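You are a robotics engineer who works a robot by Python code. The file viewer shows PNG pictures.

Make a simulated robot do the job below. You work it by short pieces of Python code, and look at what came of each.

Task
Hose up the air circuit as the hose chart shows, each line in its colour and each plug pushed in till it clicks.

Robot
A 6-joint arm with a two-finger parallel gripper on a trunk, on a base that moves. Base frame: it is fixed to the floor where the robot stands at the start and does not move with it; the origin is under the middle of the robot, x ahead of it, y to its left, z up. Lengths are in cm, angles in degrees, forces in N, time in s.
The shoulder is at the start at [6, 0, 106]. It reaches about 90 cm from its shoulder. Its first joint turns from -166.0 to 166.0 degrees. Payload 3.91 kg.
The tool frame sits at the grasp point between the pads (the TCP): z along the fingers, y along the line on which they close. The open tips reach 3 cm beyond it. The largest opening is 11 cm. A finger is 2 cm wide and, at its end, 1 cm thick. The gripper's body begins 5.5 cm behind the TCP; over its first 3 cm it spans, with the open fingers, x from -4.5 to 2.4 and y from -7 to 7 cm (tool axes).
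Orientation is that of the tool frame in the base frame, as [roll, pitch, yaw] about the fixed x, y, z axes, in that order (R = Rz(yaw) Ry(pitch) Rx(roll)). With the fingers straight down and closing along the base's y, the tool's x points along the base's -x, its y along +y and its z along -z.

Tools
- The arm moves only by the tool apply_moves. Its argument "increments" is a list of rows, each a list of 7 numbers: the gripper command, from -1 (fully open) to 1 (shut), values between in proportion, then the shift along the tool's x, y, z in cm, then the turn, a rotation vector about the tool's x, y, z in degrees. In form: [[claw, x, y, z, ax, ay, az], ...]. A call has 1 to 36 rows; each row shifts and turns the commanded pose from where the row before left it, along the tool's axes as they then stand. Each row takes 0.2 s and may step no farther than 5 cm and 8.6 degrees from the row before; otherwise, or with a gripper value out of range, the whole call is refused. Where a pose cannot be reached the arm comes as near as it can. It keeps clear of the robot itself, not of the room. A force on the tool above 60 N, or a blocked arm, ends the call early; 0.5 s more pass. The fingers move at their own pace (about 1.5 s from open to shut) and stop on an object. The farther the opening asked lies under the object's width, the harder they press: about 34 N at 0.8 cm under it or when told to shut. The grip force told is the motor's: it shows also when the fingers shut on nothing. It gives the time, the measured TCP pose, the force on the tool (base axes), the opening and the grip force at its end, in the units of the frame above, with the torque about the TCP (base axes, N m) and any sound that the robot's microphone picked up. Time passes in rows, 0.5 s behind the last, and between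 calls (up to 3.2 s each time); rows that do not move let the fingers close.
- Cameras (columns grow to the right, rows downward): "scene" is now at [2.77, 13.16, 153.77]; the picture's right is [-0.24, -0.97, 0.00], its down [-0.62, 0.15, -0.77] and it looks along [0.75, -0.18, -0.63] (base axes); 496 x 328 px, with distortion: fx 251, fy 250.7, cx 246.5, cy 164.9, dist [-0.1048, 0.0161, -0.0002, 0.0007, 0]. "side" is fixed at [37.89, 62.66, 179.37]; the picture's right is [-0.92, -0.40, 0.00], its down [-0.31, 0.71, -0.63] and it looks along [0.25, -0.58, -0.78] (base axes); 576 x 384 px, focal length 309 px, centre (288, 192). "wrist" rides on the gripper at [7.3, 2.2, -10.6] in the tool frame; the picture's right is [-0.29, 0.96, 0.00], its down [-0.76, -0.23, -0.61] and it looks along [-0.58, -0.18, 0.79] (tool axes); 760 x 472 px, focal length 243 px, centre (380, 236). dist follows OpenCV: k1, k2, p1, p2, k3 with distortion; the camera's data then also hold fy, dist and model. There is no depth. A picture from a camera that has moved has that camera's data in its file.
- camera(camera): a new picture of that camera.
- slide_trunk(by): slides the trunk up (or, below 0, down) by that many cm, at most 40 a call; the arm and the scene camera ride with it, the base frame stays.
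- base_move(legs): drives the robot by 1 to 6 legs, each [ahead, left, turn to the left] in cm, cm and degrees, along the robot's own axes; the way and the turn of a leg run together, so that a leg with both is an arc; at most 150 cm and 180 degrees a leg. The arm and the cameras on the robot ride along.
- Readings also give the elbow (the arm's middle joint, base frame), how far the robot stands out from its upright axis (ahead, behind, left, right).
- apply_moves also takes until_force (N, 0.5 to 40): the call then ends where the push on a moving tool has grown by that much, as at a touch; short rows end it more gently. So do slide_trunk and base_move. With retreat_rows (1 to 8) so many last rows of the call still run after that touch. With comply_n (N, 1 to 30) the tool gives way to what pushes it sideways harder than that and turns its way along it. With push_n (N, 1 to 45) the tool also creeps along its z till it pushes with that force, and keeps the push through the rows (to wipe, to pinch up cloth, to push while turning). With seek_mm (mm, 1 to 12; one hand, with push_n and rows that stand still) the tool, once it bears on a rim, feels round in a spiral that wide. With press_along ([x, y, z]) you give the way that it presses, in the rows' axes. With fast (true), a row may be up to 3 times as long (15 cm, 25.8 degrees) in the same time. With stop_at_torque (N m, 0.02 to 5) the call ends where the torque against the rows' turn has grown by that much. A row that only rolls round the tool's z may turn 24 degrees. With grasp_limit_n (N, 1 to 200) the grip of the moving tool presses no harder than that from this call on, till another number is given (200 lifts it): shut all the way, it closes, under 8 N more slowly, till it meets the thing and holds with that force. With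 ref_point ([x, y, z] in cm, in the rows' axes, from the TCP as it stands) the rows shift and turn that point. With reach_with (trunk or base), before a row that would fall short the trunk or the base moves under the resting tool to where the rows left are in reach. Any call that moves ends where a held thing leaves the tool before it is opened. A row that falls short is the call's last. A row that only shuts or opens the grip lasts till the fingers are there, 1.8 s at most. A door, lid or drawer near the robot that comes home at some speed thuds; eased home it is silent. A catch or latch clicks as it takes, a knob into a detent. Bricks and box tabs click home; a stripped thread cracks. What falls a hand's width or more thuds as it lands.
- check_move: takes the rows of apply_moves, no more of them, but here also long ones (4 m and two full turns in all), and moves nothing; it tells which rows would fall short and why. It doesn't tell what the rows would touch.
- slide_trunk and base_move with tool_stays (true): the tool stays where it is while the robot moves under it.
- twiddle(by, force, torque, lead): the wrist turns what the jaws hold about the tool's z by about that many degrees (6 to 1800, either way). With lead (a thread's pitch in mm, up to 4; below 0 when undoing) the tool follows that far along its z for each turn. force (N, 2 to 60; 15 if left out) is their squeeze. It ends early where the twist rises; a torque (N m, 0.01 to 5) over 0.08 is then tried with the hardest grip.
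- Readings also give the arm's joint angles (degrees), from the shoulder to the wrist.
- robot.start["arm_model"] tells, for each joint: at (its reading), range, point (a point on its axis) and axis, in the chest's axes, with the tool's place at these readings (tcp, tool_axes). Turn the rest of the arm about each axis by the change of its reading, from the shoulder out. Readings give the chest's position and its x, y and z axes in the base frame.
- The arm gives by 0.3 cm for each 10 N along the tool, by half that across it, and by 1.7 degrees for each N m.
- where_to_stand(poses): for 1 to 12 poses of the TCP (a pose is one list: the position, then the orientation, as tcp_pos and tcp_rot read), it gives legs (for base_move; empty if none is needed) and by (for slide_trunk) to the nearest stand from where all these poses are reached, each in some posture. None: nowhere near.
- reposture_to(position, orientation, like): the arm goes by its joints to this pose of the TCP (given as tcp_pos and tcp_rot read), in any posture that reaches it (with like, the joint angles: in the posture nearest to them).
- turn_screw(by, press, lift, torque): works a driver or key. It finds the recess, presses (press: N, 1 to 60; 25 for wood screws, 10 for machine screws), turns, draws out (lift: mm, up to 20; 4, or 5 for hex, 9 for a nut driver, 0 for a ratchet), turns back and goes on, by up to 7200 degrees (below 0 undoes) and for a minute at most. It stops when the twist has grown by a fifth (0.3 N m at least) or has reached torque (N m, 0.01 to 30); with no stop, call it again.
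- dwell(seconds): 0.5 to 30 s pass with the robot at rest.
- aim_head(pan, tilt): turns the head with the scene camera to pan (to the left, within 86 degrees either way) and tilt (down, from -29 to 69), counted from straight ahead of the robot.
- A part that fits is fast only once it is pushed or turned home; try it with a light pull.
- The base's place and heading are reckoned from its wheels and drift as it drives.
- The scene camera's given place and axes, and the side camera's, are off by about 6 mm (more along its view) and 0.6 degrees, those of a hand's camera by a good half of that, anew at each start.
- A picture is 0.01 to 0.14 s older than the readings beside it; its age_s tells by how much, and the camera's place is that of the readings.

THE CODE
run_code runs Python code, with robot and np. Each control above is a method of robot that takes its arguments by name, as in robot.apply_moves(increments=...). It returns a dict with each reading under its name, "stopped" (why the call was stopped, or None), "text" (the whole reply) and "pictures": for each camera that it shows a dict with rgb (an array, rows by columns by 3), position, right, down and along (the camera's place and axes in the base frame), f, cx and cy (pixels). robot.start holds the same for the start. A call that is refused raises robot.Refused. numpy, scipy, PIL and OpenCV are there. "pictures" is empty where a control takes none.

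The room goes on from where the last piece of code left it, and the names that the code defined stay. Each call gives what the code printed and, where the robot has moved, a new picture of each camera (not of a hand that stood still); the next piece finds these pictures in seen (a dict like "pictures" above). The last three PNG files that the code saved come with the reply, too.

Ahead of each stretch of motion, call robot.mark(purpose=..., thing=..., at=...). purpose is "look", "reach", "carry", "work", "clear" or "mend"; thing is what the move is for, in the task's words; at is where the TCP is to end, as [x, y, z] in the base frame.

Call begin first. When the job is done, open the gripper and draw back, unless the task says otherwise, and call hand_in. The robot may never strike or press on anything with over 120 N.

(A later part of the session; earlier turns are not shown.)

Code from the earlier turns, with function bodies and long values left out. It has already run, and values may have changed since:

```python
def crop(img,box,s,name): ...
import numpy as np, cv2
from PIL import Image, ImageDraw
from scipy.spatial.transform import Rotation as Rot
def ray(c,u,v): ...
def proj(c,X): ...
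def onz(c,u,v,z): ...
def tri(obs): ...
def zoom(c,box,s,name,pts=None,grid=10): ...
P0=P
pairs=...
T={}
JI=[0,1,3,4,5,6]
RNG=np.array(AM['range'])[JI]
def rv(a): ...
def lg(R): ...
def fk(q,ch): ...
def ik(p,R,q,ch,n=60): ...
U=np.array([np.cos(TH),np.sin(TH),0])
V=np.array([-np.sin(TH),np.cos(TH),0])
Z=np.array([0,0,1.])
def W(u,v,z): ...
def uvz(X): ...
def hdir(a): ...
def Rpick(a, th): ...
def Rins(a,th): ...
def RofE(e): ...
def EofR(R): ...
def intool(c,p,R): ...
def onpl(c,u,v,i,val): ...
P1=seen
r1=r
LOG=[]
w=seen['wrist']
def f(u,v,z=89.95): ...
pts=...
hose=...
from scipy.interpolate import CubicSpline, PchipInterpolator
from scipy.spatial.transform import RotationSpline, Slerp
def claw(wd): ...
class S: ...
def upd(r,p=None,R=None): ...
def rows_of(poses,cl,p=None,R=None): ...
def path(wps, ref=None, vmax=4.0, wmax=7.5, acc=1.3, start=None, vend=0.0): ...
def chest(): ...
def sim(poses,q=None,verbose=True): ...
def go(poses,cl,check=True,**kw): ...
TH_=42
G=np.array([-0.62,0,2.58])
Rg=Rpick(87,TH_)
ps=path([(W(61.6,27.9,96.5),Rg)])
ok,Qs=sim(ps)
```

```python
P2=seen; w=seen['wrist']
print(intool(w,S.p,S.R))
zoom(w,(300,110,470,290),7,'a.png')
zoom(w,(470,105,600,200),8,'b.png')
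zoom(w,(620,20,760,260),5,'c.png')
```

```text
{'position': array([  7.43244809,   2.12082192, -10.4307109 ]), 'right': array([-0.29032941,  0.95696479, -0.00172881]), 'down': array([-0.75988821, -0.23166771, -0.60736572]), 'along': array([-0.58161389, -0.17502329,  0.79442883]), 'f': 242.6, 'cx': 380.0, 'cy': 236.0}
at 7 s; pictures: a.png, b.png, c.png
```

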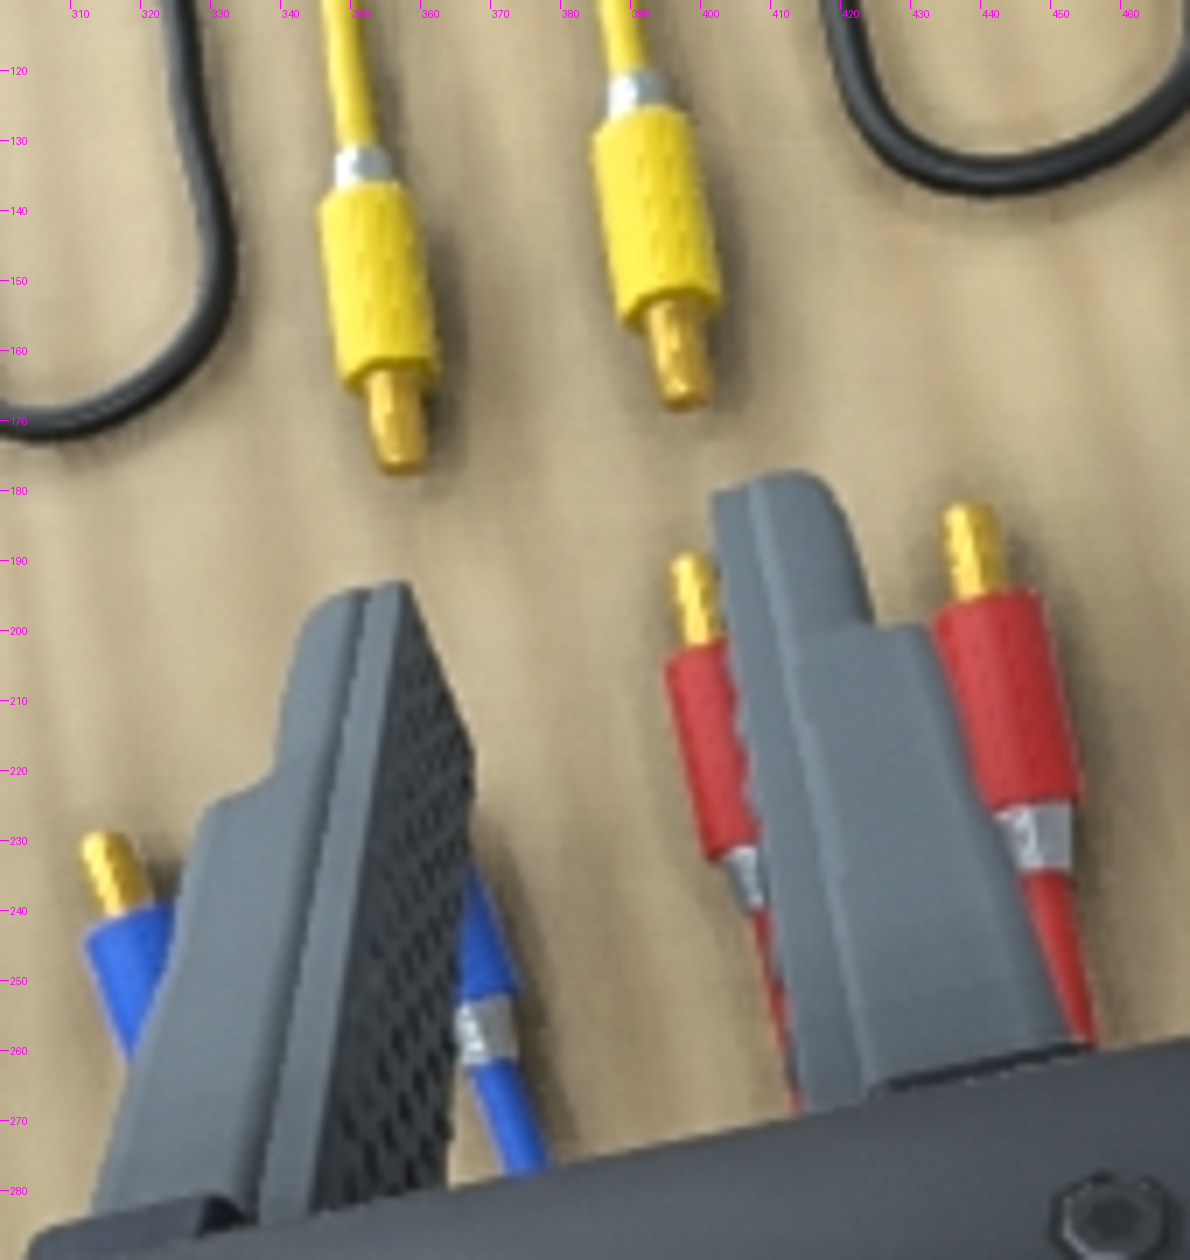

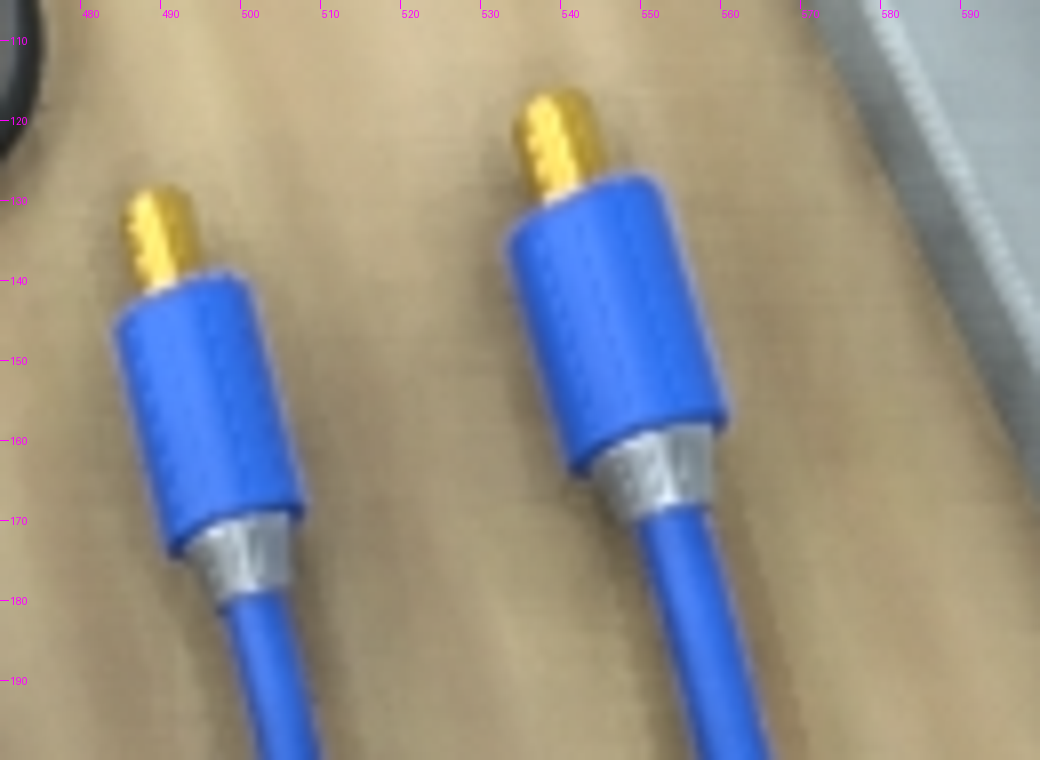

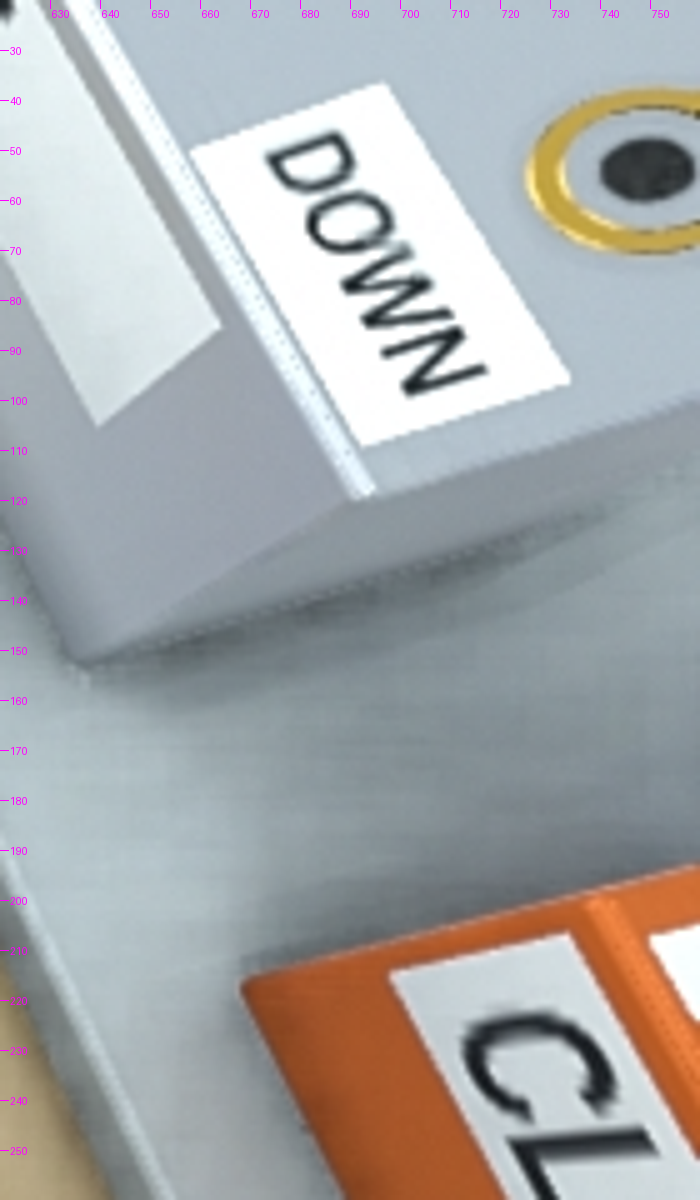

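```python
zoom(P1['wrist'],(265,195,325,255),12,'a.png')
zoom(P1['wrist'],(460,145,520,205),12,'b.png')
zoom(P1['scene'],(110,120,330,200),6,'c.png')
```

```text
at 7 s; pictures: a.png, b.png, c.png
```

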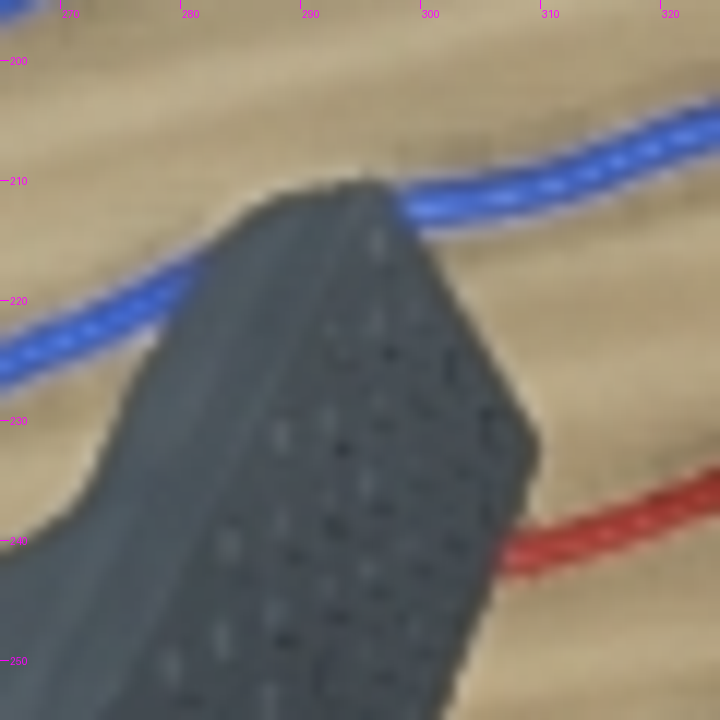

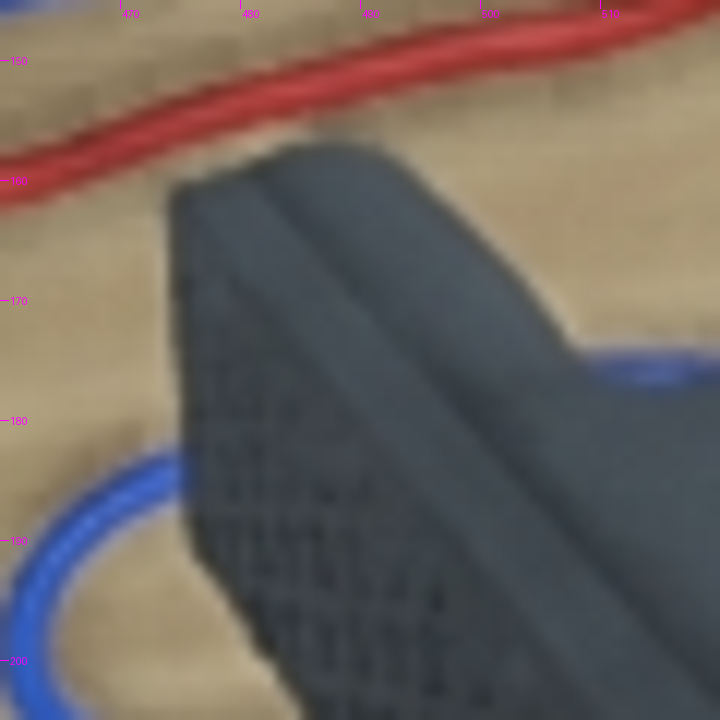

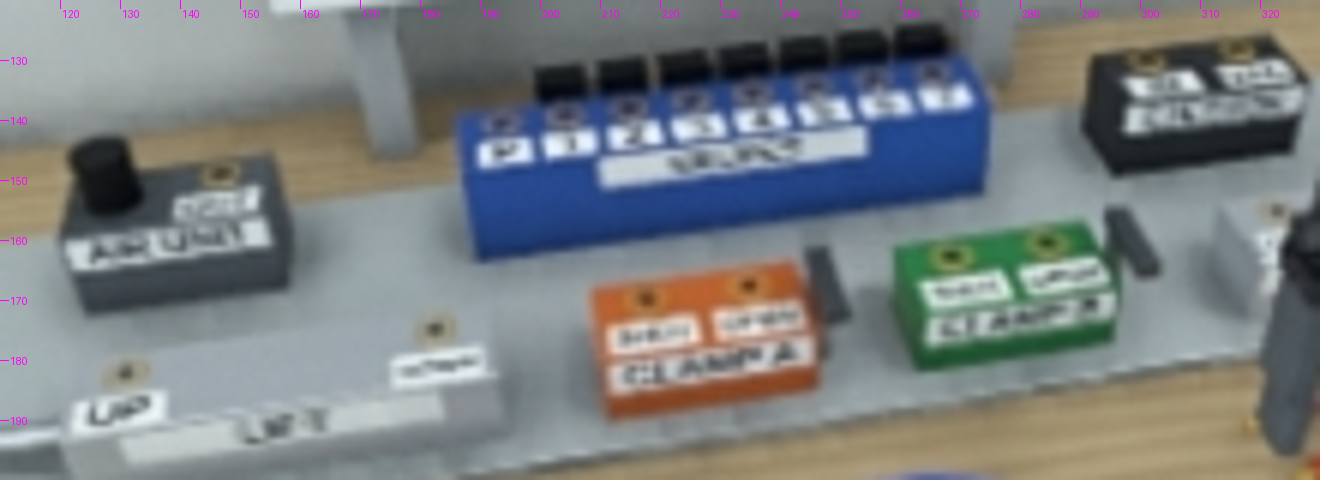

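```python
open('lib4.py','w').write('''
from scipy.optimize import least_squares
CAM_T=np.array([7.3,2.2,-10.6])
CAM_R=Rot.from_matrix(np.array([[-0.2899,0.9571,0.0],[-0.7607,-0.2304,-0.6069],[-0.5808,-0.1760,0.7948]]).T).as_matrix()
def cR(c): return Rot.from_matrix(np.stack([c['right'],c['down'],c['along']],1)).as_matrix()
def mk(c,pos,R):
    d=dict(c); d.update(position=pos,right=R[:,0],down=R[:,1],along=R[:,2]); return d
def adj(c,e):
    R=cR(c); return mk(c,np.array(c['position'])+R@e[:3],R@rv(np.radians(e[3:6])))
def wcam(c,p,R): return mk(c,p+R@CAM_T,R@CAM_R)
def fused(rec,c=None):
    # tool pose from the reading, the camera's data and the command
    r=rec['r'];ps=[np.array(r['tcp_pos'])];Rs=[RofE(r['tcp_rot'])]
    c=rec['pics'].get('wrist') if c is None else c
    if c is not None:
        R=cR(c)@CAM_R.T; Rs.append(R); ps.append(np.array(c['position'])-R@CAM_T)
    return np.mean(ps,0),Rot.from_matrix(np.array(Rs)).mean().as_matrix()
''')
exec(open('lib4.py').read())
ports=['OUT','P','V1','V2','V3','V4','V5','V6','V7','IN','VAC','UP','DOWN','AS','AO','BS','BO','CUPS']
plugs=[k for k in T if k[0].islower() and not k.startswith('plate')]
views={'sc0':('scene',P0['scene'],True),'sd':('side',P0['side'],False),'sc1':('scene',P1['scene'],False)}
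views['w0']=('wrist',P0['wrist'],True)
views['w1']=('wrist',wcam(P1['wrist'],*fused(LOG[0],P1['wrist'])),False)
views['w2']=('wrist',wcam(P2['wrist'],*fused(LOG[1],P2['wrist'])),False)
OBS=[] # view, name, s (along plug from the sleeve's centre), u, v, sigma
for k in ports+plugs:
    a,b=pairs[k]; OBS+=[('sc0',k,0,*a,0.35),('sd',k,0,*b,0.35)]
for k,uv in zip(ports,[(146.8,148.8),(193.6,140.2),(204.2,139),(214.7,137.8),(225.2,136.6),(235.5,135.4),(245.7,134.2),(255.7,133.1),(265.5,132),(301,129.6),(316.2,128),(130.8,182),(182.5,174.8),(217.7,169.7),(234.8,167.6),(268.5,162.6),(284.4,160.4),(322.8,155)]): OBS.append(('sc1',k,0,*uv,0.35))
for k,p in pts.items():
    for s,uv in zip([2.7,1.3,-1.3,-2.15],p): OBS.append(('w1',k,s,*uv,0.8))
for k,p in {'r1b':[(726,72.7),(674,86.5)],'r1a':[(703,110.2),(656.5,119.5)],'b2a':[(742,17.3),(681.5,43)],'b1b':[(711,149.7),(670,156.3)],'b1a':[(692,179),(654.5,184.8)]}.items():
    for s,uv in zip([2.7,-2.15],p): OBS.append(('w1',k,s,*uv,1.0))
OBS+=[('w1','DOWN',0,672,254,1.0),('w2','DOWN',0,749.5,53.8,0.6)]
for k,p in {'r1a':[(438.2,182),(449.5,234.6)],'b1b':[(489.2,128.3),(501.8,180)],'b1a':[(538.6,116.2),(553.8,169.3)],'ya':[(397.5,167.5),(389.8,121)],'yb':[(357,176.8),(351.3,131.7)]}.items():
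    for s,uv in zip([2.7,-2.15],p): OBS.append(('w2',k,s,*uv,0.8))
OBS+=[('w2','r1b',2.7,398.3,189,0.8),('w2','r1b',-2.15,409.5,240,1.0),('w2','b2b',2.7,315,229,0.8),('w2','b2a',-2.15,370.3,261.8,0.8)]
for k,uv in {'k3b':(388.5,192.7),'k3a':(391.3,212),'b3b':(401,231.2),'b3a':(401,247),'r2b':(368.5,261.5),'r2a':(373,274.2),'b2b':(590,187.5),'b2a':(580,207.3),'yb':(623.5,212),'ya':(611.5,229)}.items(): OBS.append(('w0',k,0,*uv,0.8))
FING=[((1,-1.28,3),(358.3,192.8)),((-1,-1.28,3),(368,218.3)),((1,1.28,3),(401.3,180.2)),((1,-5.49,3),(296.7,209.6)),((-1,-5.49,3),(310.3,232)),((1,5.49,3),(473.7,160.4)),((-1,5.49,3),(475.7,190.5))]
def unpack(x):
    d=dict(wrist=x[0:6],scene=x[6:12],side=x[12:18],drift=x[18:21],zp=x[21],fw=x[22],fz=x[23]);i=24
    d['port']={k:x[i+3*j:i+3*j+3] for j,k in enumerate(ports)};i+=3*len(ports)
    d['plug']={k:x[i+3*j:i+3*j+3] for j,k in enumerate(plugs)};i+=3*len(plugs)
    d['pn']={k:x[i+6*j:i+6*j+6] for j,k in enumerate(views)}
    return d
def cams(d):
    C={}
    for k,(ty,c,pre) in views.items():
        c=adj(c,d[ty]+d['pn'][k])
        if pre:
            Rd=rv(Z*np.radians(d['drift'][2])); c=mk(c,Rd@c['position']+np.r_[d['drift'][:2],0],Rd@cR(c))
        C[k]=c
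    return C
def res(x,show=False):
    d=unpack(x);C=cams(d);out=[]
    for vw,k,s,u,v,sg in OBS:
        if k in d['port']: X=W(*d['port'][k])
        else: pu,pv,a=d['plug'][k]; X=W(pu,pv,d['zp'])+s*hdir(a)
        e=proj(C[vw],X)-(u,v); out+=list(e/sg)
        if show and np.abs(e/sg).max()>2: print(vw,k,s,e.round(1))
    ct=adj(wcam(P2['wrist'],np.zeros(3),np.eye(3)),d['wrist'])
    for X,uv in FING:
        e=proj(ct,np.array(X)*[d['fw'],1,d['fz']/3])-uv; out+=list(e/0.5)
        if show: print('fing',e.round(1))
    out+=list(d['wrist']/0.3)+list(d['scene']/0.6)+list(d['side']/0.7)+list(d['drift']/0.6)+[(d['fw']-1)/0.06,(d['fz']-3)/0.06]
    for k in views: out+=list(d['pn'][k]/[0.07,0.07,0.07,0.07,0.07,0.07])
    for k in plugs: out.append((d['plug'][k][2]-(-90 if k[0]=='y' else 90))/10)
    return np.array(out)
x0=np.r_[np.zeros(21),89.95,1,3,np.concatenate([uvz(T[k]) for k in ports]),np.concatenate([[*uvz(T[k])[:2],-90 if k[0]=='y' else 90] for k in plugs]),np.zeros(6*len(views))]
sol=least_squares(res,x0,loss='soft_l1',max_nfev=30);D=unpack(sol.x);res(sol.x,True)
print(sol.cost,len(sol.fun))
for k in ['wrist','scene','side','drift','zp','fw','fz']: print(k,np.round(D[k],2))
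for k in ports: print(k,D['port'][k].round(2))
for k in plugs: print(k,D['plug'][k].round(2))
cov=np.linalg.inv(sol.jac.T@sol.jac);print(np.sqrt(np.diag(cov))[:30].round(2))
```

```text
fing [ 0.7 -0.6]
fing [ 1.  -0.6]
fing [-1.1  0.6]
fing [-0.3 -0. ]
fing [-0.   0.8]
fing [-0.1 -0. ]
fing [-0.1 -0.1]
36.29165862393495 383
wrist [-0.34 -0.07  0.37 -0.45  0.43  0.12]
scene [-0.16  0.02  0.41 -0.19 -0.04 -0.38]
side [-0.55  0.26  1.07 -0.45  0.05  0.02]
drift [ 0.43  0.03 -0.01]
zp 89.03
fw 0.96
fz 2.96
OUT [100.23  43.32  95.03]
P [100.2   26.71  95.98]
V1 [100.04  22.98  96.06]
V2 [100.08  19.19  96.02]
V3 [100.12  15.39  95.94]
V4 [100.08  11.6   95.93]
V5 [100.03   7.83  95.95]
V6 [100.02   4.06  95.92]
V7 [99.92  0.31 95.94]
IN [100.   -14.09  95.1 ]
VAC [100.07 -20.6   94.97]
UP [85.49 47.41 93.52]
DOWN [85.18 31.56 93.64]
AS [85.23 20.38 93.62]
AO [85.21 14.81 93.54]
BS [85.08  3.55 93.65]
BO [85.09 -2.12 93.59]
CUPS [ 84.78 -16.03  93.82]
k1a [73.84 64.32 90.  ]
k1b [69.65 64.74 90.  ]
ya [ 63.13  36.94 -96.31]
yb [ 59.06  37.34 -96.72]
k2a [56.81 66.09 90.  ]
k2b [52.67 66.14 90.  ]
b1a [75.52 31.66 83.58]
b1b [71.43 32.13 83.56]
r1a [65.73 28.71 85.03]
r1b [62.19 29.27 87.74]
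b2a [57.67 28.26 97.86]
b2b [53.47 28.05 92.76]
r2a [ 73.71 -12.46  90.  ]
r2b [ 69.51 -13.08  98.34]
b3a [65.51 -5.81 88.87]
b3b [61.39 -5.81 89.47]
k3a [56.69 -7.78 94.1 ]
k3b [52.56 -8.12 94.03]
[0.05 0.07 0.07 0.2  0.15 0.12 0.33 0.3  0.24 0.21 0.23 0.15 0.46 0.49
 0.45 0.25 0.24 0.17 0.16 0.2  0.14 0.17 0.02 0.07 0.35 0.22 0.28 0.35
 0.18 0.29]
at 7 s; pictures: none, as the robot has not moved
```

```python
pu,pv,a=D['plug']['r1b']
Rg=Rpick(a,TH_); g=W(pu,pv,0)-0.5*hdir(a)
robot.mark(purpose="reach",thing="red hose, first plug",at=list(g+Z*89.05-Rg@G))
ps=path([(g+Z*92.5,Rg),(g+Z*89.7,Rg)],vmax=2.5,acc=1.0)
go(ps,claw(2.6))
ps=[(S.p-Z*0.1*(i+1),Rg) for i in range(12)]
r=go(ps,claw(2.6),until_force=2.5)
print('G',uvz(S.pm+S.Rm@G))
```

```text
sim n 5 ok True min [  1.  17. 108.  54.  60.  53.] max [  2.  26. 110.  59.  67.  63.] step [1. 3. 1. 2. 3. 4.] end [  1.  26. 110.  59.  60.  53.]
#2 t9.4 tcp(uvz) [62.22 27.39 91.86] err [ 0.11  0.12 -0.03] [-0.  -0.2 -0.2] F [ 0.9 -0.3  0.5] T [ 0.02 -0.01  0.03] w 2.56 0.1 q [  0.7  26.4 110.5  59.7  59.5  52.3] chestz 98.16 stop: None ["joints allow a turn about the tool's z of: [120.0, -220.0]"]
sim n 12 ok True min [  1.  26. 110.  59.  59.  50.] max [  1.  28. 111.  60.  60.  52.] step [0. 0. 0. 0. 0. 0.] end [  1.  28. 111.  60.  59.  50.]
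#3 t12.1 tcp(uvz) [62.08 27.36 90.72] err [-0.04  0.08  0.03] [ 0.1 -0.2 -0.3] F [0.4 1.  0.3] T [0. 0. 0.] w 2.55 0.1 q [  0.7  28.  111.1  60.8  58.4  50. ] chestz 98.16 stop: None ["joints allow a turn about the tool's z of: [120.0, -220.0]"]
G [62.15027385 28.86144515 88.53554247]
at 12 s; pictures: scene, wrist, side
```

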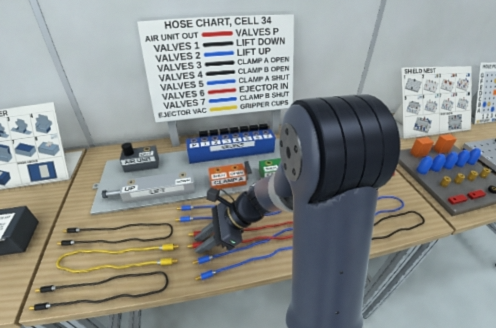

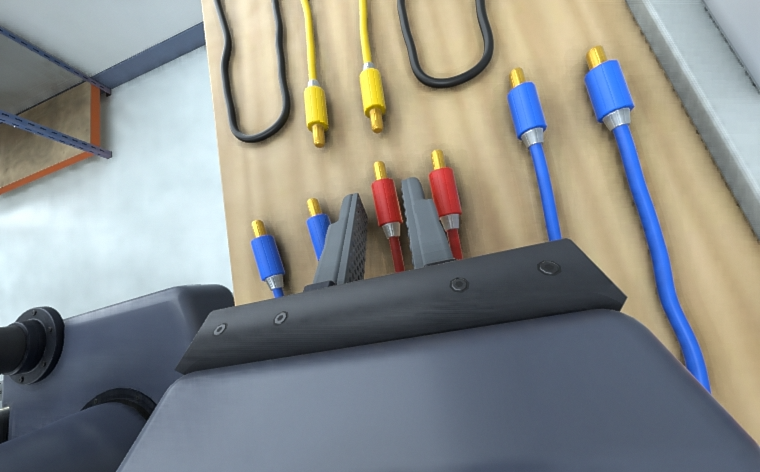

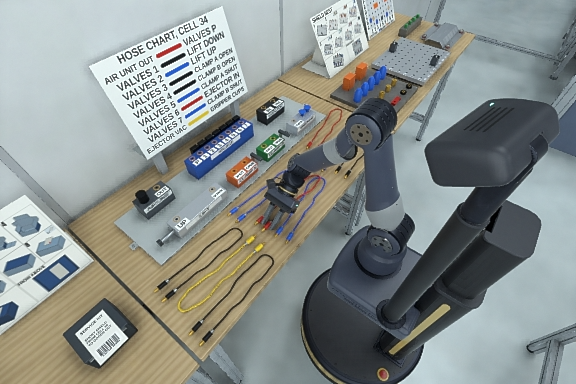

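```python
P3=seen; w=seen['wrist']
print(LOG[-1]['pics'].keys())
zoom(w,(340,130,480,280),8,'a.png')
zoom(w,(490,35,650,165),8,'b.png')
zoom(w,(240,50,400,300),5,'c.png')
```

```text
dict_keys([])
at 12 s; pictures: a.png, b.png, c.png
```

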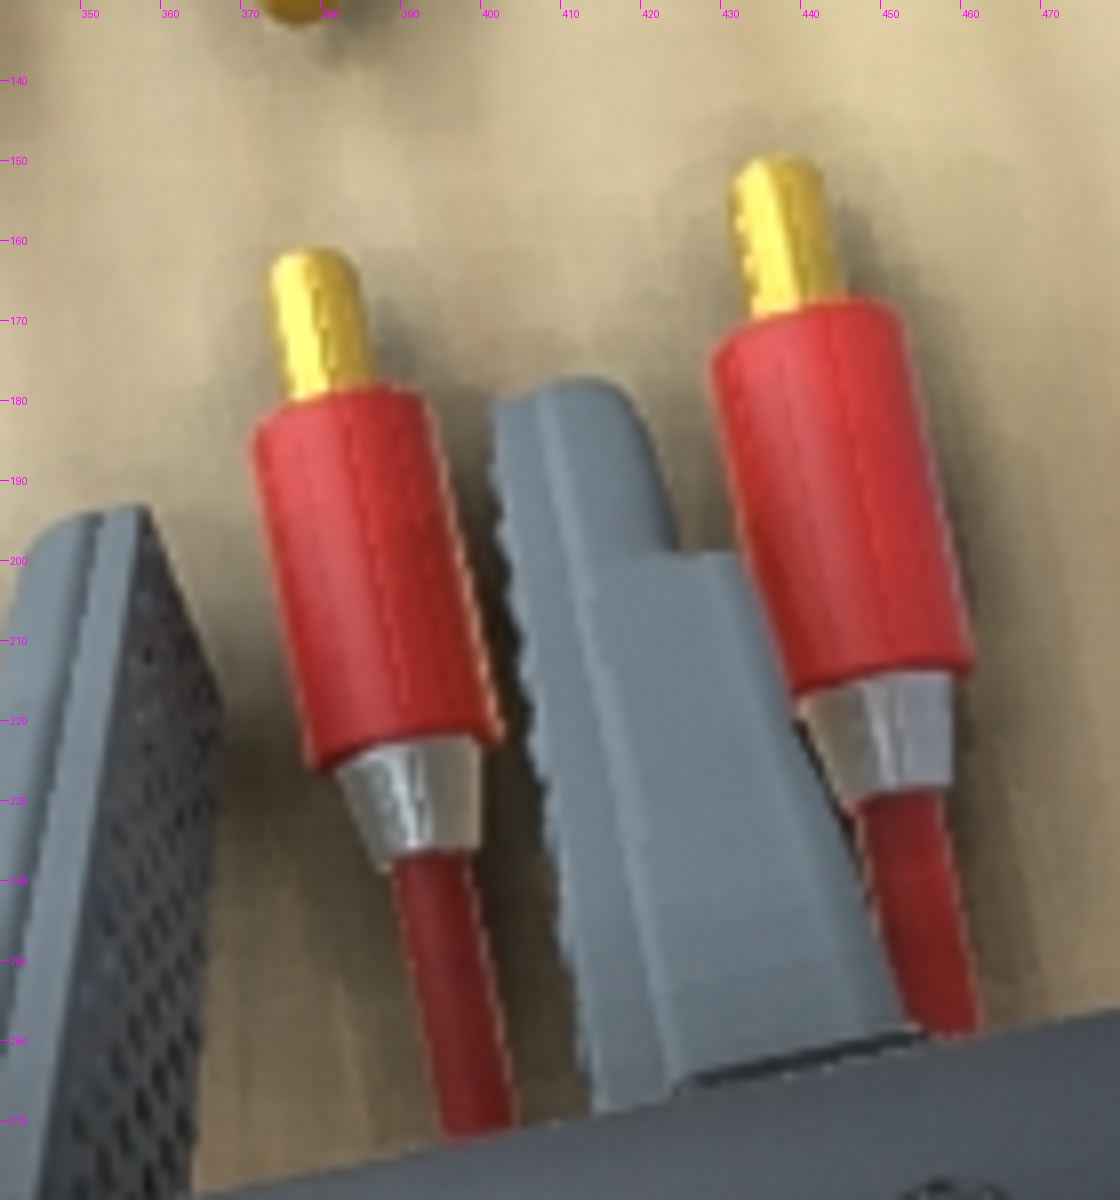

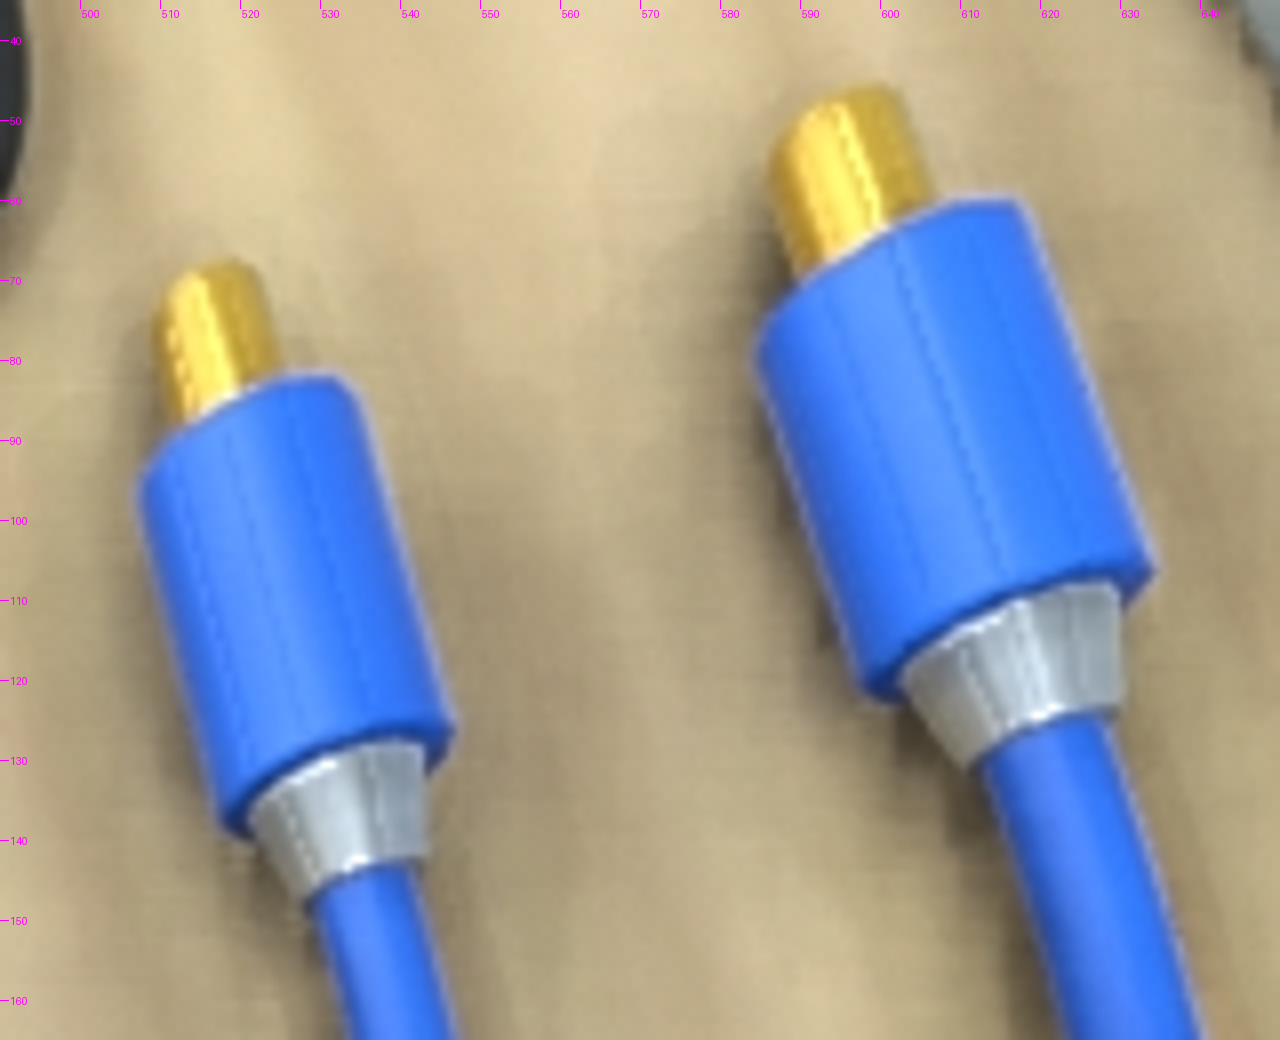

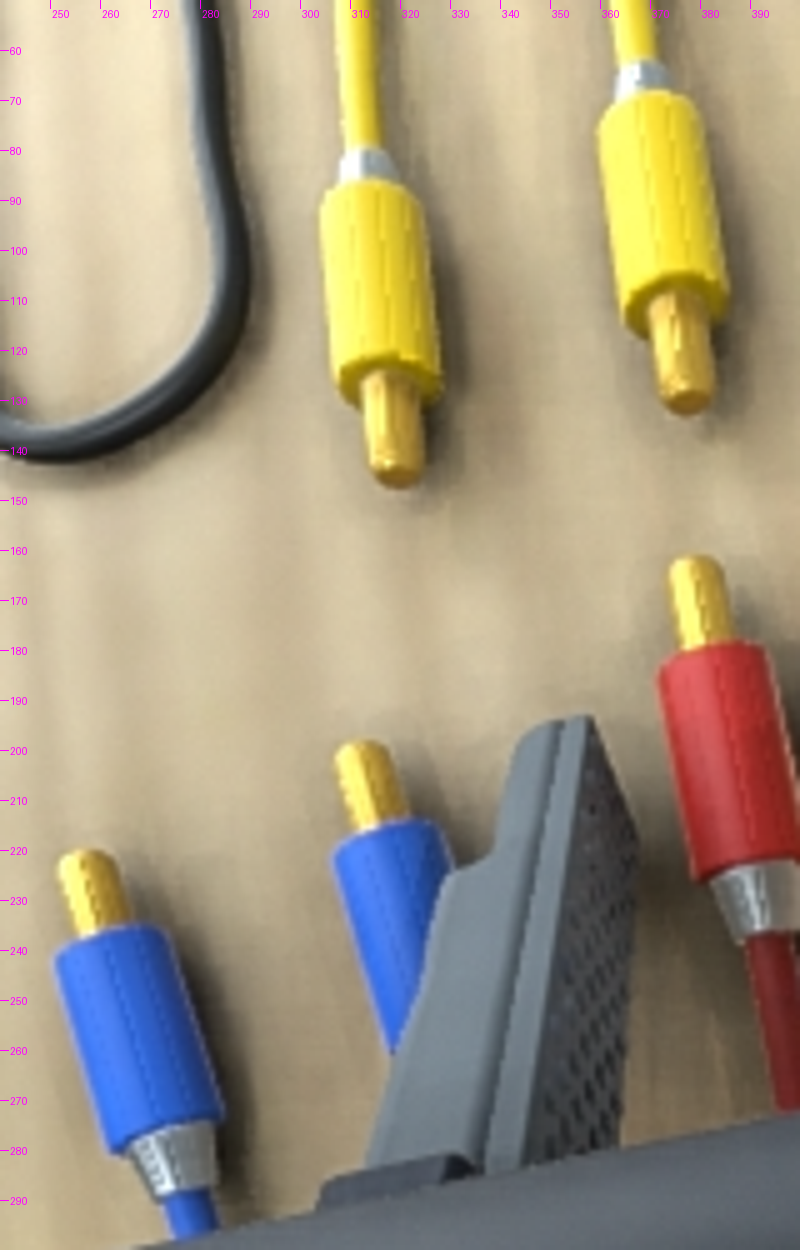

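```python
views['w3']=('wrist',wcam(P3['wrist'],*fused(LOG[3],P3['wrist'])),False)
for k,p in {'r1b':[(379,162.3),(393.8,238)],'r1a':[(437,151.2),(452.5,230)],'b1b':[(515.8,70),(535.5,145.8)],'b1a':[(595,49.5),(620.5,128)],'ya':[(377.3,130.5),(368.3,64.3)],'yb':[(319.8,145),(313.3,81.5)],'b2b':[(257,221.3),(277,289)]}.items():
    for s,uv in zip([2.7,-2.15],p): OBS.append(('w3',k,s,*uv,0.8))
OBS.append(('w3','b2a',2.7,312.3,199.5,0.8))
def unpack(x):
    d=dict(wrist=x[0:6],scene=x[6:12],side=x[12:18],drift=x[18:21],zp=x[21],fw=x[22],fz=x[23],st=x[24],sf=x[25]);i=26
    d['port']={k:x[i+3*j:i+3*j+3] for j,k in enumerate(ports)};i+=3*len(ports)
    d['plug']={k:x[i+3*j:i+3*j+3] for j,k in enumerate(plugs)};i+=3*len(plugs)
    d['pn']={k:x[i+6*j:i+6*j+6] for j,k in enumerate(views)}
    return d
FSIG=[0.06,0.06]
def res(x,show=False):
    d=unpack(x);C=cams(d);out=[]
    for vw,k,s,u,v,sg in OBS:
        if k in d['port']: X=W(*d['port'][k])
        else:
            s={2.7:d['st'],-2.15:d['sf']}.get(s,s)
            pu,pv,a=d['plug'][k]; X=W(pu,pv,d['zp'])+s*hdir(a)
        e=proj(C[vw],X)-(u,v); out+=list(e/sg)
        if show and np.abs(e/sg).max()>2: print(vw,k,round(s,1),e.round(1))
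    ct=adj(wcam(P2['wrist'],np.zeros(3),np.eye(3)),d['wrist'])
    for X,uv in FING:
        e=proj(ct,np.array(X)*[d['fw'],1,d['fz']/3])-uv; out+=list(e/0.7)
        if show: print('fing',e.round(1))
    out+=list(d['wrist']/0.3)+list(d['scene']/0.6)+list(d['side']/0.7)+list(d['drift']/0.6)+[(d['fw']-1)/FSIG[0],(d['fz']-3)/FSIG[1]]
    for k in views: out+=list(d['pn'][k]/[0.07,0.07,0.07,0.07,0.07,0.07])
    for k in plugs: out.append((d['plug'][k][2]-(-90 if k[0]=='y' else 90))/10)
    return np.array(out)
def pack(D):
    return np.r_[D['wrist'],D['scene'],D['side'],D['drift'],D['zp'],D['fw'],D['fz'],D.get('st',2.7),D.get('sf',-2.15),np.concatenate([D['port'][k] for k in ports]),np.concatenate([D['plug'][k] for k in plugs]),np.concatenate([D['pn'].get(k,np.zeros(6)) for k in views])]
def ba(show=True):
    global D,sol
    sol=least_squares(res,pack(D),loss='soft_l1',max_nfev=25);D=unpack(sol.x);res(sol.x,show)
    print(sol.cost,len(sol.fun))
    for k in ['wrist','scene','side','drift','zp','fw','fz','st','sf']: print(k,np.round(D[k],2))
    print({k:list(D['pn'][k].round(2)) for k in views})
for FSIG in ([0.2,0.5],[0.06,0.06]):
    ba()
    for k in ['P','DOWN','OUT']: print(k,D['port'][k].round(2))
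    print(D['plug']['r1b'])
```

```text
w0 yb 0 [ 1.8 -0.5]
fing [ 0.6 -0.5]
fing [ 0.9 -0.6]
fing [-1.2  0.7]
fing [-0.2 -0.1]
fing [0.  0.6]
fing [-0.   0.2]
fing [-0.1 -0. ]
31.50934024171207 419
wrist [-0.27 -0.05  0.29 -0.58  0.21  0.01]
scene [-0.17  0.16  0.17 -0.07 -0.07 -0.43]
side [-0.33  0.53  0.47 -0.37 -0.11  0.02]
drift [ 0.16  0.01 -0.  ]
zp 88.68
fw 0.96
fz 2.87
st 2.78
sf -2.27
{'sc0': [np.float64(0.01), np.float64(-0.0), np.float64(0.0), np.float64(0.01), np.float64(0.01), np.float64(0.01)], 'sd': [np.float64(-0.0), np.float64(0.0), np.float64(0.0), np.float64(-0.0), np.float64(-0.0), np.float64(0.0)], 'sc1': [np.float64(-0.01), np.float64(0.0), np.float64(0.0), np.float64(-0.01), np.float64(-0.01), np.float64(-0.01)], 'w0': [np.float64(0.01), np.float64(0.01), np.float64(-0.01), np.float64(-0.0), np.float64(0.02), np.float64(0.0)], 'w1': [np.float64(-0.02), np.float64(-0.02), np.float64(0.02), np.float64(0.01), np.float64(-0.02), np.float64(-0.01)], 'w2': [np.float64(0.04), np.float64(0.01), np.float64(-0.02), np.float64(0.0), np.float64(0.01), np.float64(0.03)], 'w3': [np.float64(-0.05), np.float64(-0.03), np.float64(-0.01), np.float64(-0.01), np.float64(-0.0), np.float64(-0.02)]}
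P [100.62  26.83  95.76]
DOWN [85.52 31.67 93.38]
OUT [100.65  43.58  94.78]
[62.25843104 29.34432479 86.88266586]
w0 yb 0 [ 1.8 -0.5]
fing [ 0.6 -0.6]
fing [ 1.  -0.6]
fing [-1.2  0.6]
fing [-0.3 -0.1]
fing [0.  0.7]
fing [-0.1  0.1]
fing [-0.2  0. ]
31.899204047842396 419
wrist [-0.29 -0.13  0.38 -0.6   0.27  0.03]
scene [-0.21  0.21  0.15 -0.08 -0.08 -0.42]
side [-0.37  0.57  0.37 -0.4  -0.11  0.02]
drift [0.15 0.   0.  ]
zp 88.58
fw 0.97
fz 2.99
st 2.78
sf -2.27
{'sc0': [np.float64(0.01), np.float64(-0.0), np.float64(0.0), np.float64(0.01), np.float64(0.01), np.float64(0.01)], 'sd': [np.float64(-0.0), np.float64(0.0), np.float64(0.0), np.float64(-0.0), np.float64(-0.0), np.float64(0.0)], 'sc1': [np.float64(-0.01), np.float64(0.0), np.float64(0.0), np.float64(-0.01), np.float64(-0.01), np.float64(-0.01)], 'w0': [np.float64(0.01), np.float64(0.01), np.float64(-0.01), np.float64(-0.01), np.float64(0.02), np.float64(0.0)], 'w1': [np.float64(-0.01), np.float64(-0.02), np.float64(0.01), np.float64(0.01), np.float64(-0.01), np.float64(-0.0)], 'w2': [np.float64(0.04), np.float64(0.01), np.float64(-0.02), np.float64(-0.0), np.float64(0.01), np.float64(0.03)], 'w3': [np.float64(-0.04), np.float64(-0.02), np.float64(-0.0), np.float64(-0.01), np.float64(-0.0), np.float64(-0.02)]}
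P [100.68  26.91  95.67]
DOWN [85.56 31.75 93.3 ]
OUT [100.71  43.67  94.7 ]
[62.26746784 29.42249426 86.86056902]
at 12 s; pictures: none, as the robot has not moved
```

```python
robot.mark(purpose="reach",thing="red hose, first plug",at=list(S.p))
r=go([(S.p,S.R)],1.0,check=False)
c=robot.camera(camera='wrist')['pictures']['wrist']
zoom(c,(330,140,450,280),8,'a.png')
```

```text
#4 t12.6 tcp(uvz) [62.07 27.37 90.72] err [-0.04  0.09  0.03] [ 0.1 -0.1 -0.1] F [-1.9 -0.6  1.8] T [-0.01  0.02  0.03] w 1.34 34.4 q [  0.7  28.  111.   60.7  58.4  50.1] chestz 98.16 stop: None ['mean force: [-1.13, -0.03, 1.53]', "joints allow a turn about the tool's z of: [120.0, -220.0]"]
at 13 s; pictures: scene, wrist, side, a.png
```

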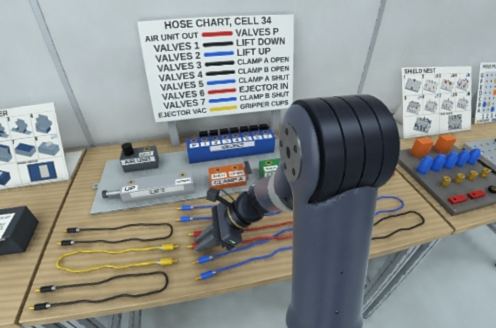

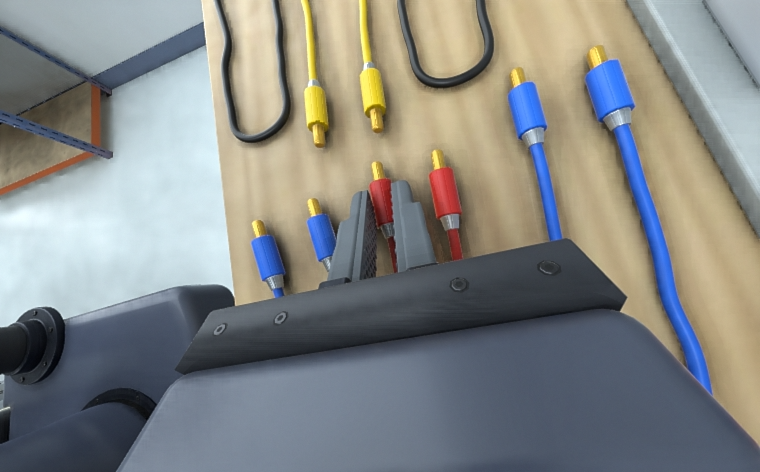

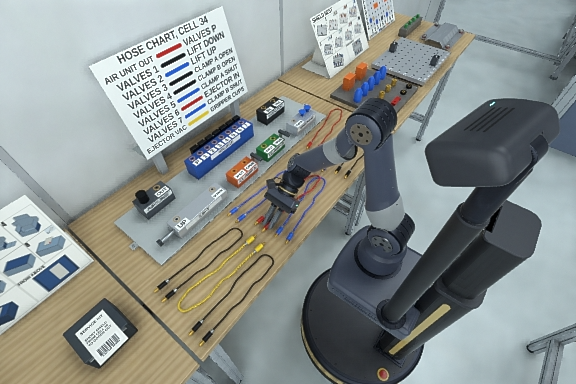

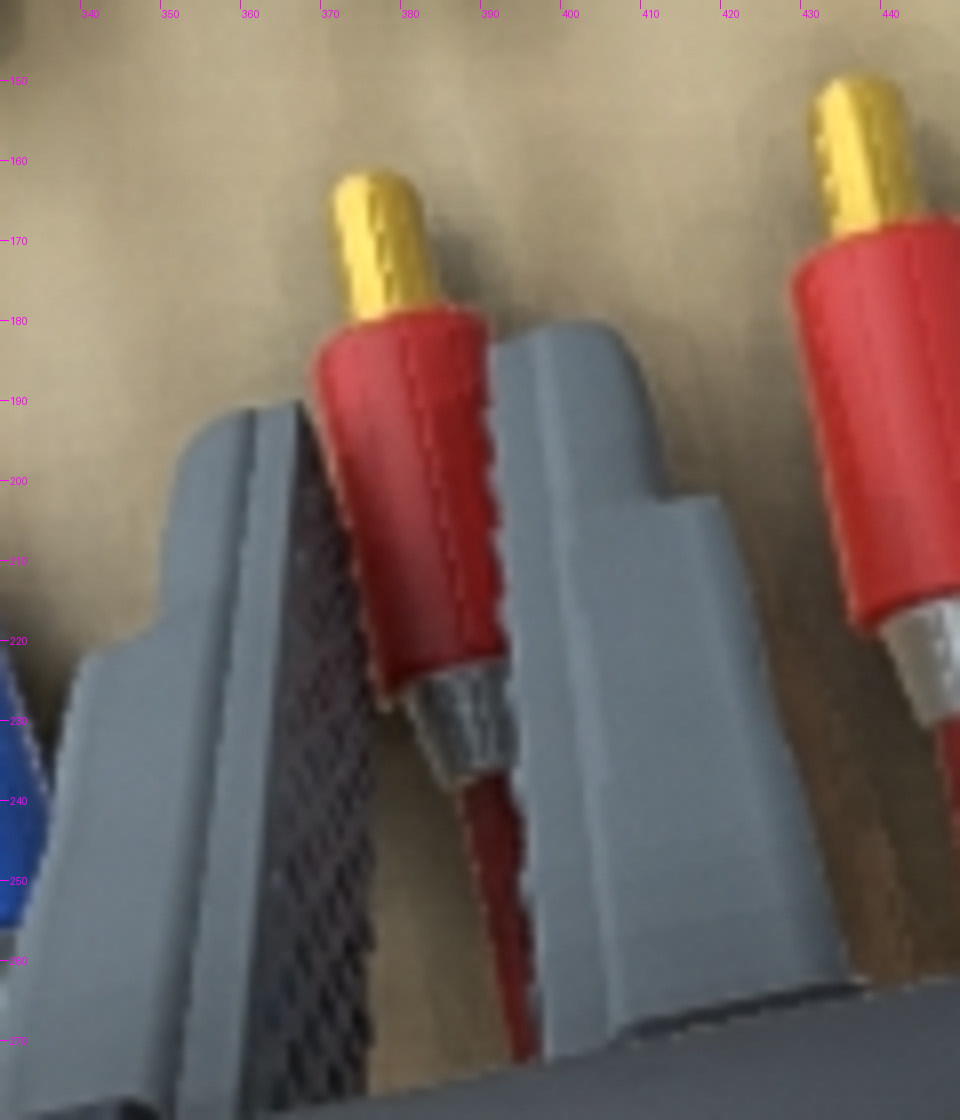

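```python
open('lib5.py','w').write('''
ZT=87.93
PLUGGED=[]
def hmap(X):
    u,v,z=X.T; h=np.full(len(u),ZT+0.6)
    def box(u0,u1,v0,v1,zz):
        m=(u>u0)&(u<u1)&(v>v0)&(v<v1); h[m]=np.maximum(h[m],zz)
    box(79.5,106,-30,61,ZT+0.9)
    box(81.5,88,28,56,93.4); box(81.3,88,11,24,93.4); box(81.3,88,-6,7,93.4); box(81.3,88,-27,-12.5,93.6)
    box(81,88,10,12.5,95); box(81,88,-7.5,-5,95); box(82,87,-26,-19,96.5)
    box(97,103,-2.5,29.5,95.7); box(102.3,106,-2,25,97.8); box(96.5,103,40,53,94.8); box(98,102.5,48,52.5,98.3); box(96.5,103,-24,-10,94.8)
    for k in PLUGGED:
        pu,pv,pz=D['port'][k]; box(pu-0.8,pu+0.8,pv-0.8,pv+0.8,pz+3.8)
    m=(u>107)&(v>-14)&(v<40); h[m]=np.maximum(h[m],np.minimum(134,101+(u[m]-107)*3.6))
    return h
def _grid(xs,ys,zs): return np.array([[x,y,z] for x in xs for y in ys for z in zs])
BODY=np.vstack([_grid([-2.4,0,2.4],np.linspace(-5.7,5.7,9),[-5.8,-8,-11]),_grid([-4.5],np.linspace(-2.5,2.5,5),[-7,-9,-11])])
CAMB=np.array([CAM_T+CAM_R@np.array([a,b,c]) for a in np.linspace(-2.1,2.1,5) for b in(-1.5,0,1.5) for c in(0.3,-1.3,-3)])
def clear(poses,verbose=True):
    out=[]
    for name,Pn in(('body',BODY),('cam',CAMB),('fing',_grid([-1,1],[-2.1,2.1],[3,0,-3]))):
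        m=[]
        for p,R in poses:
            X=uvz(p+Pn@R.T); m.append((X[:,2]-hmap(X)).min())
        out.append((name,round(float(min(m)),1),int(np.argmin(m))))
    if verbose: print('clear',out)
    return out
def mid(R0,R1,f): return rv(lg(R1@R0.T)*f)@R0
def wc(c=None,fuse=True):
    # the hand camera with its fitted mount
    c=robot.camera(camera='wrist')['pictures']['wrist'] if c is None else c
    p,R=fused(LOG[-1],c)
    return adj(wcam(c,p,R),D['wrist'])
def wtool(c): return adj(wcam(c,np.zeros(3),np.eye(3)),D['wrist'])
''')
exec(open('lib5.py').read())
ct=wtool(c)
tip=onpl(ct,376.8,162.8,1,0); fe=onpl(ct,390.8,238,1,0)
print(tip,fe,np.linalg.norm(tip-fe))
A_=np.array([np.sin(np.radians(TH_)),0,np.cos(np.radians(TH_))]); N_=np.array([A_[2],0,-A_[0]])
print('expected',proj(ct,G+3.35*A_),proj(ct,G-1.7*A_))
Ri=Rins(0,TH_); pt=D['port']['P']; g0=S.p+S.R@G
wps=[(g0+Z*6+U*0.5,mid(S.R,Ri,0.1)),(W(78,27,103),mid(S.R,Ri,0.55)),(W(96,pt[1],104),Ri),(W(pt[0],pt[1],pt[2]+3.35+2.0),Ri)]
ps=path(wps);clear(ps);ok,Qs=sim(ps)
robot.mark(purpose="carry",thing="red hose plug to VALVES P",at=list(ps[-1][0]))
r=go(ps,1.0)
```

```text
[1.50023336 0.         5.42409356] [-1.36422180e+00 -2.22044605e-16  8.70217741e-01] 5.379859506093355
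expected [376.21173386 163.11815544] [392.20333826 238.28422947]
clear [('body', 4.4, 0), ('cam', 10.4, 20), ('fing', 0.2, 0)]
sim n 21 ok True min [-16.  16.  44. -15.  43.  20.] max [  1.  51. 111.  61.  66.  61.] step [2. 6. 7. 6. 4. 5.] end [-14.  51.  44. -14.  45.  20.]
sim n 21 ok True min [-16.  16.  44. -15.  43.  20.] max [  1.  51. 111.  61.  66.  61.] step [2. 6. 7. 6. 4. 5.] end [-14.  51.  44. -14.  45.  20.]
#5 t17.8 tcp(uvz) [ 98.45  26.86 102.68] err [-0.04 -0.05  0.16] [0.1 0.2 0.2] F [-1.6  0.3 -0.4] T [ 0.02  0.   -0.02] w 1.35 33.7 q [-13.7  50.3  44.6 -13.1  44.9  20. ] chestz 98.28 stop: None ["joints allow a turn about the tool's z of: [150.0, -190.0]"]
at 18 s; pictures: scene, wrist, side
```

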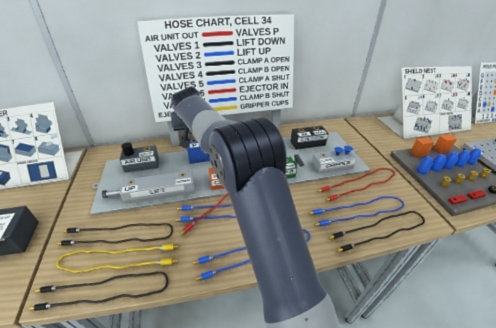

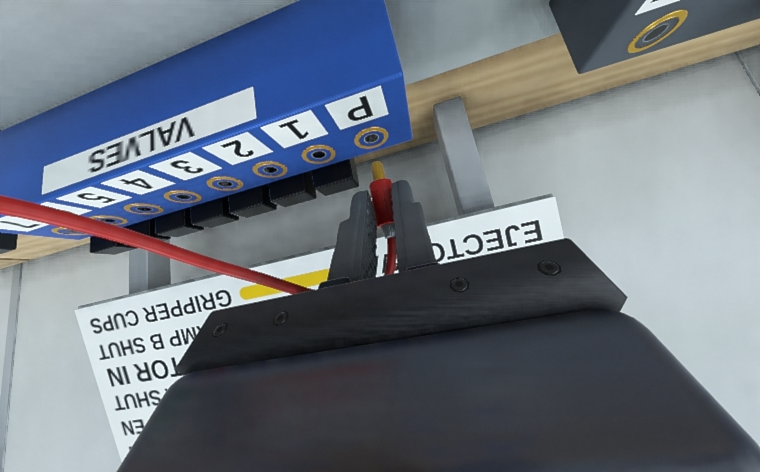

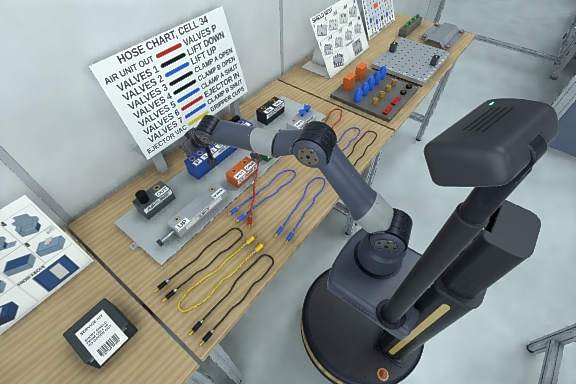

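```python
P5=seen; w=seen['wrist']
zoom(w,(290,115,420,245),9,'a.png')
zoom(w,(50,150,300,250),5,'b.png')
im1=zoom(w,(615,0,700,65),6,None); im2=zoom(seen['side'],(170,100,330,250),6,None)
im=Image.new('RGB',(im1.width+im2.width,im2.height));im.paste(im2,(0,0));im.paste(im1,(im2.width,0));im.save('c.png')
```

```text
at 18 s; pictures: a.png, b.png, c.png
```

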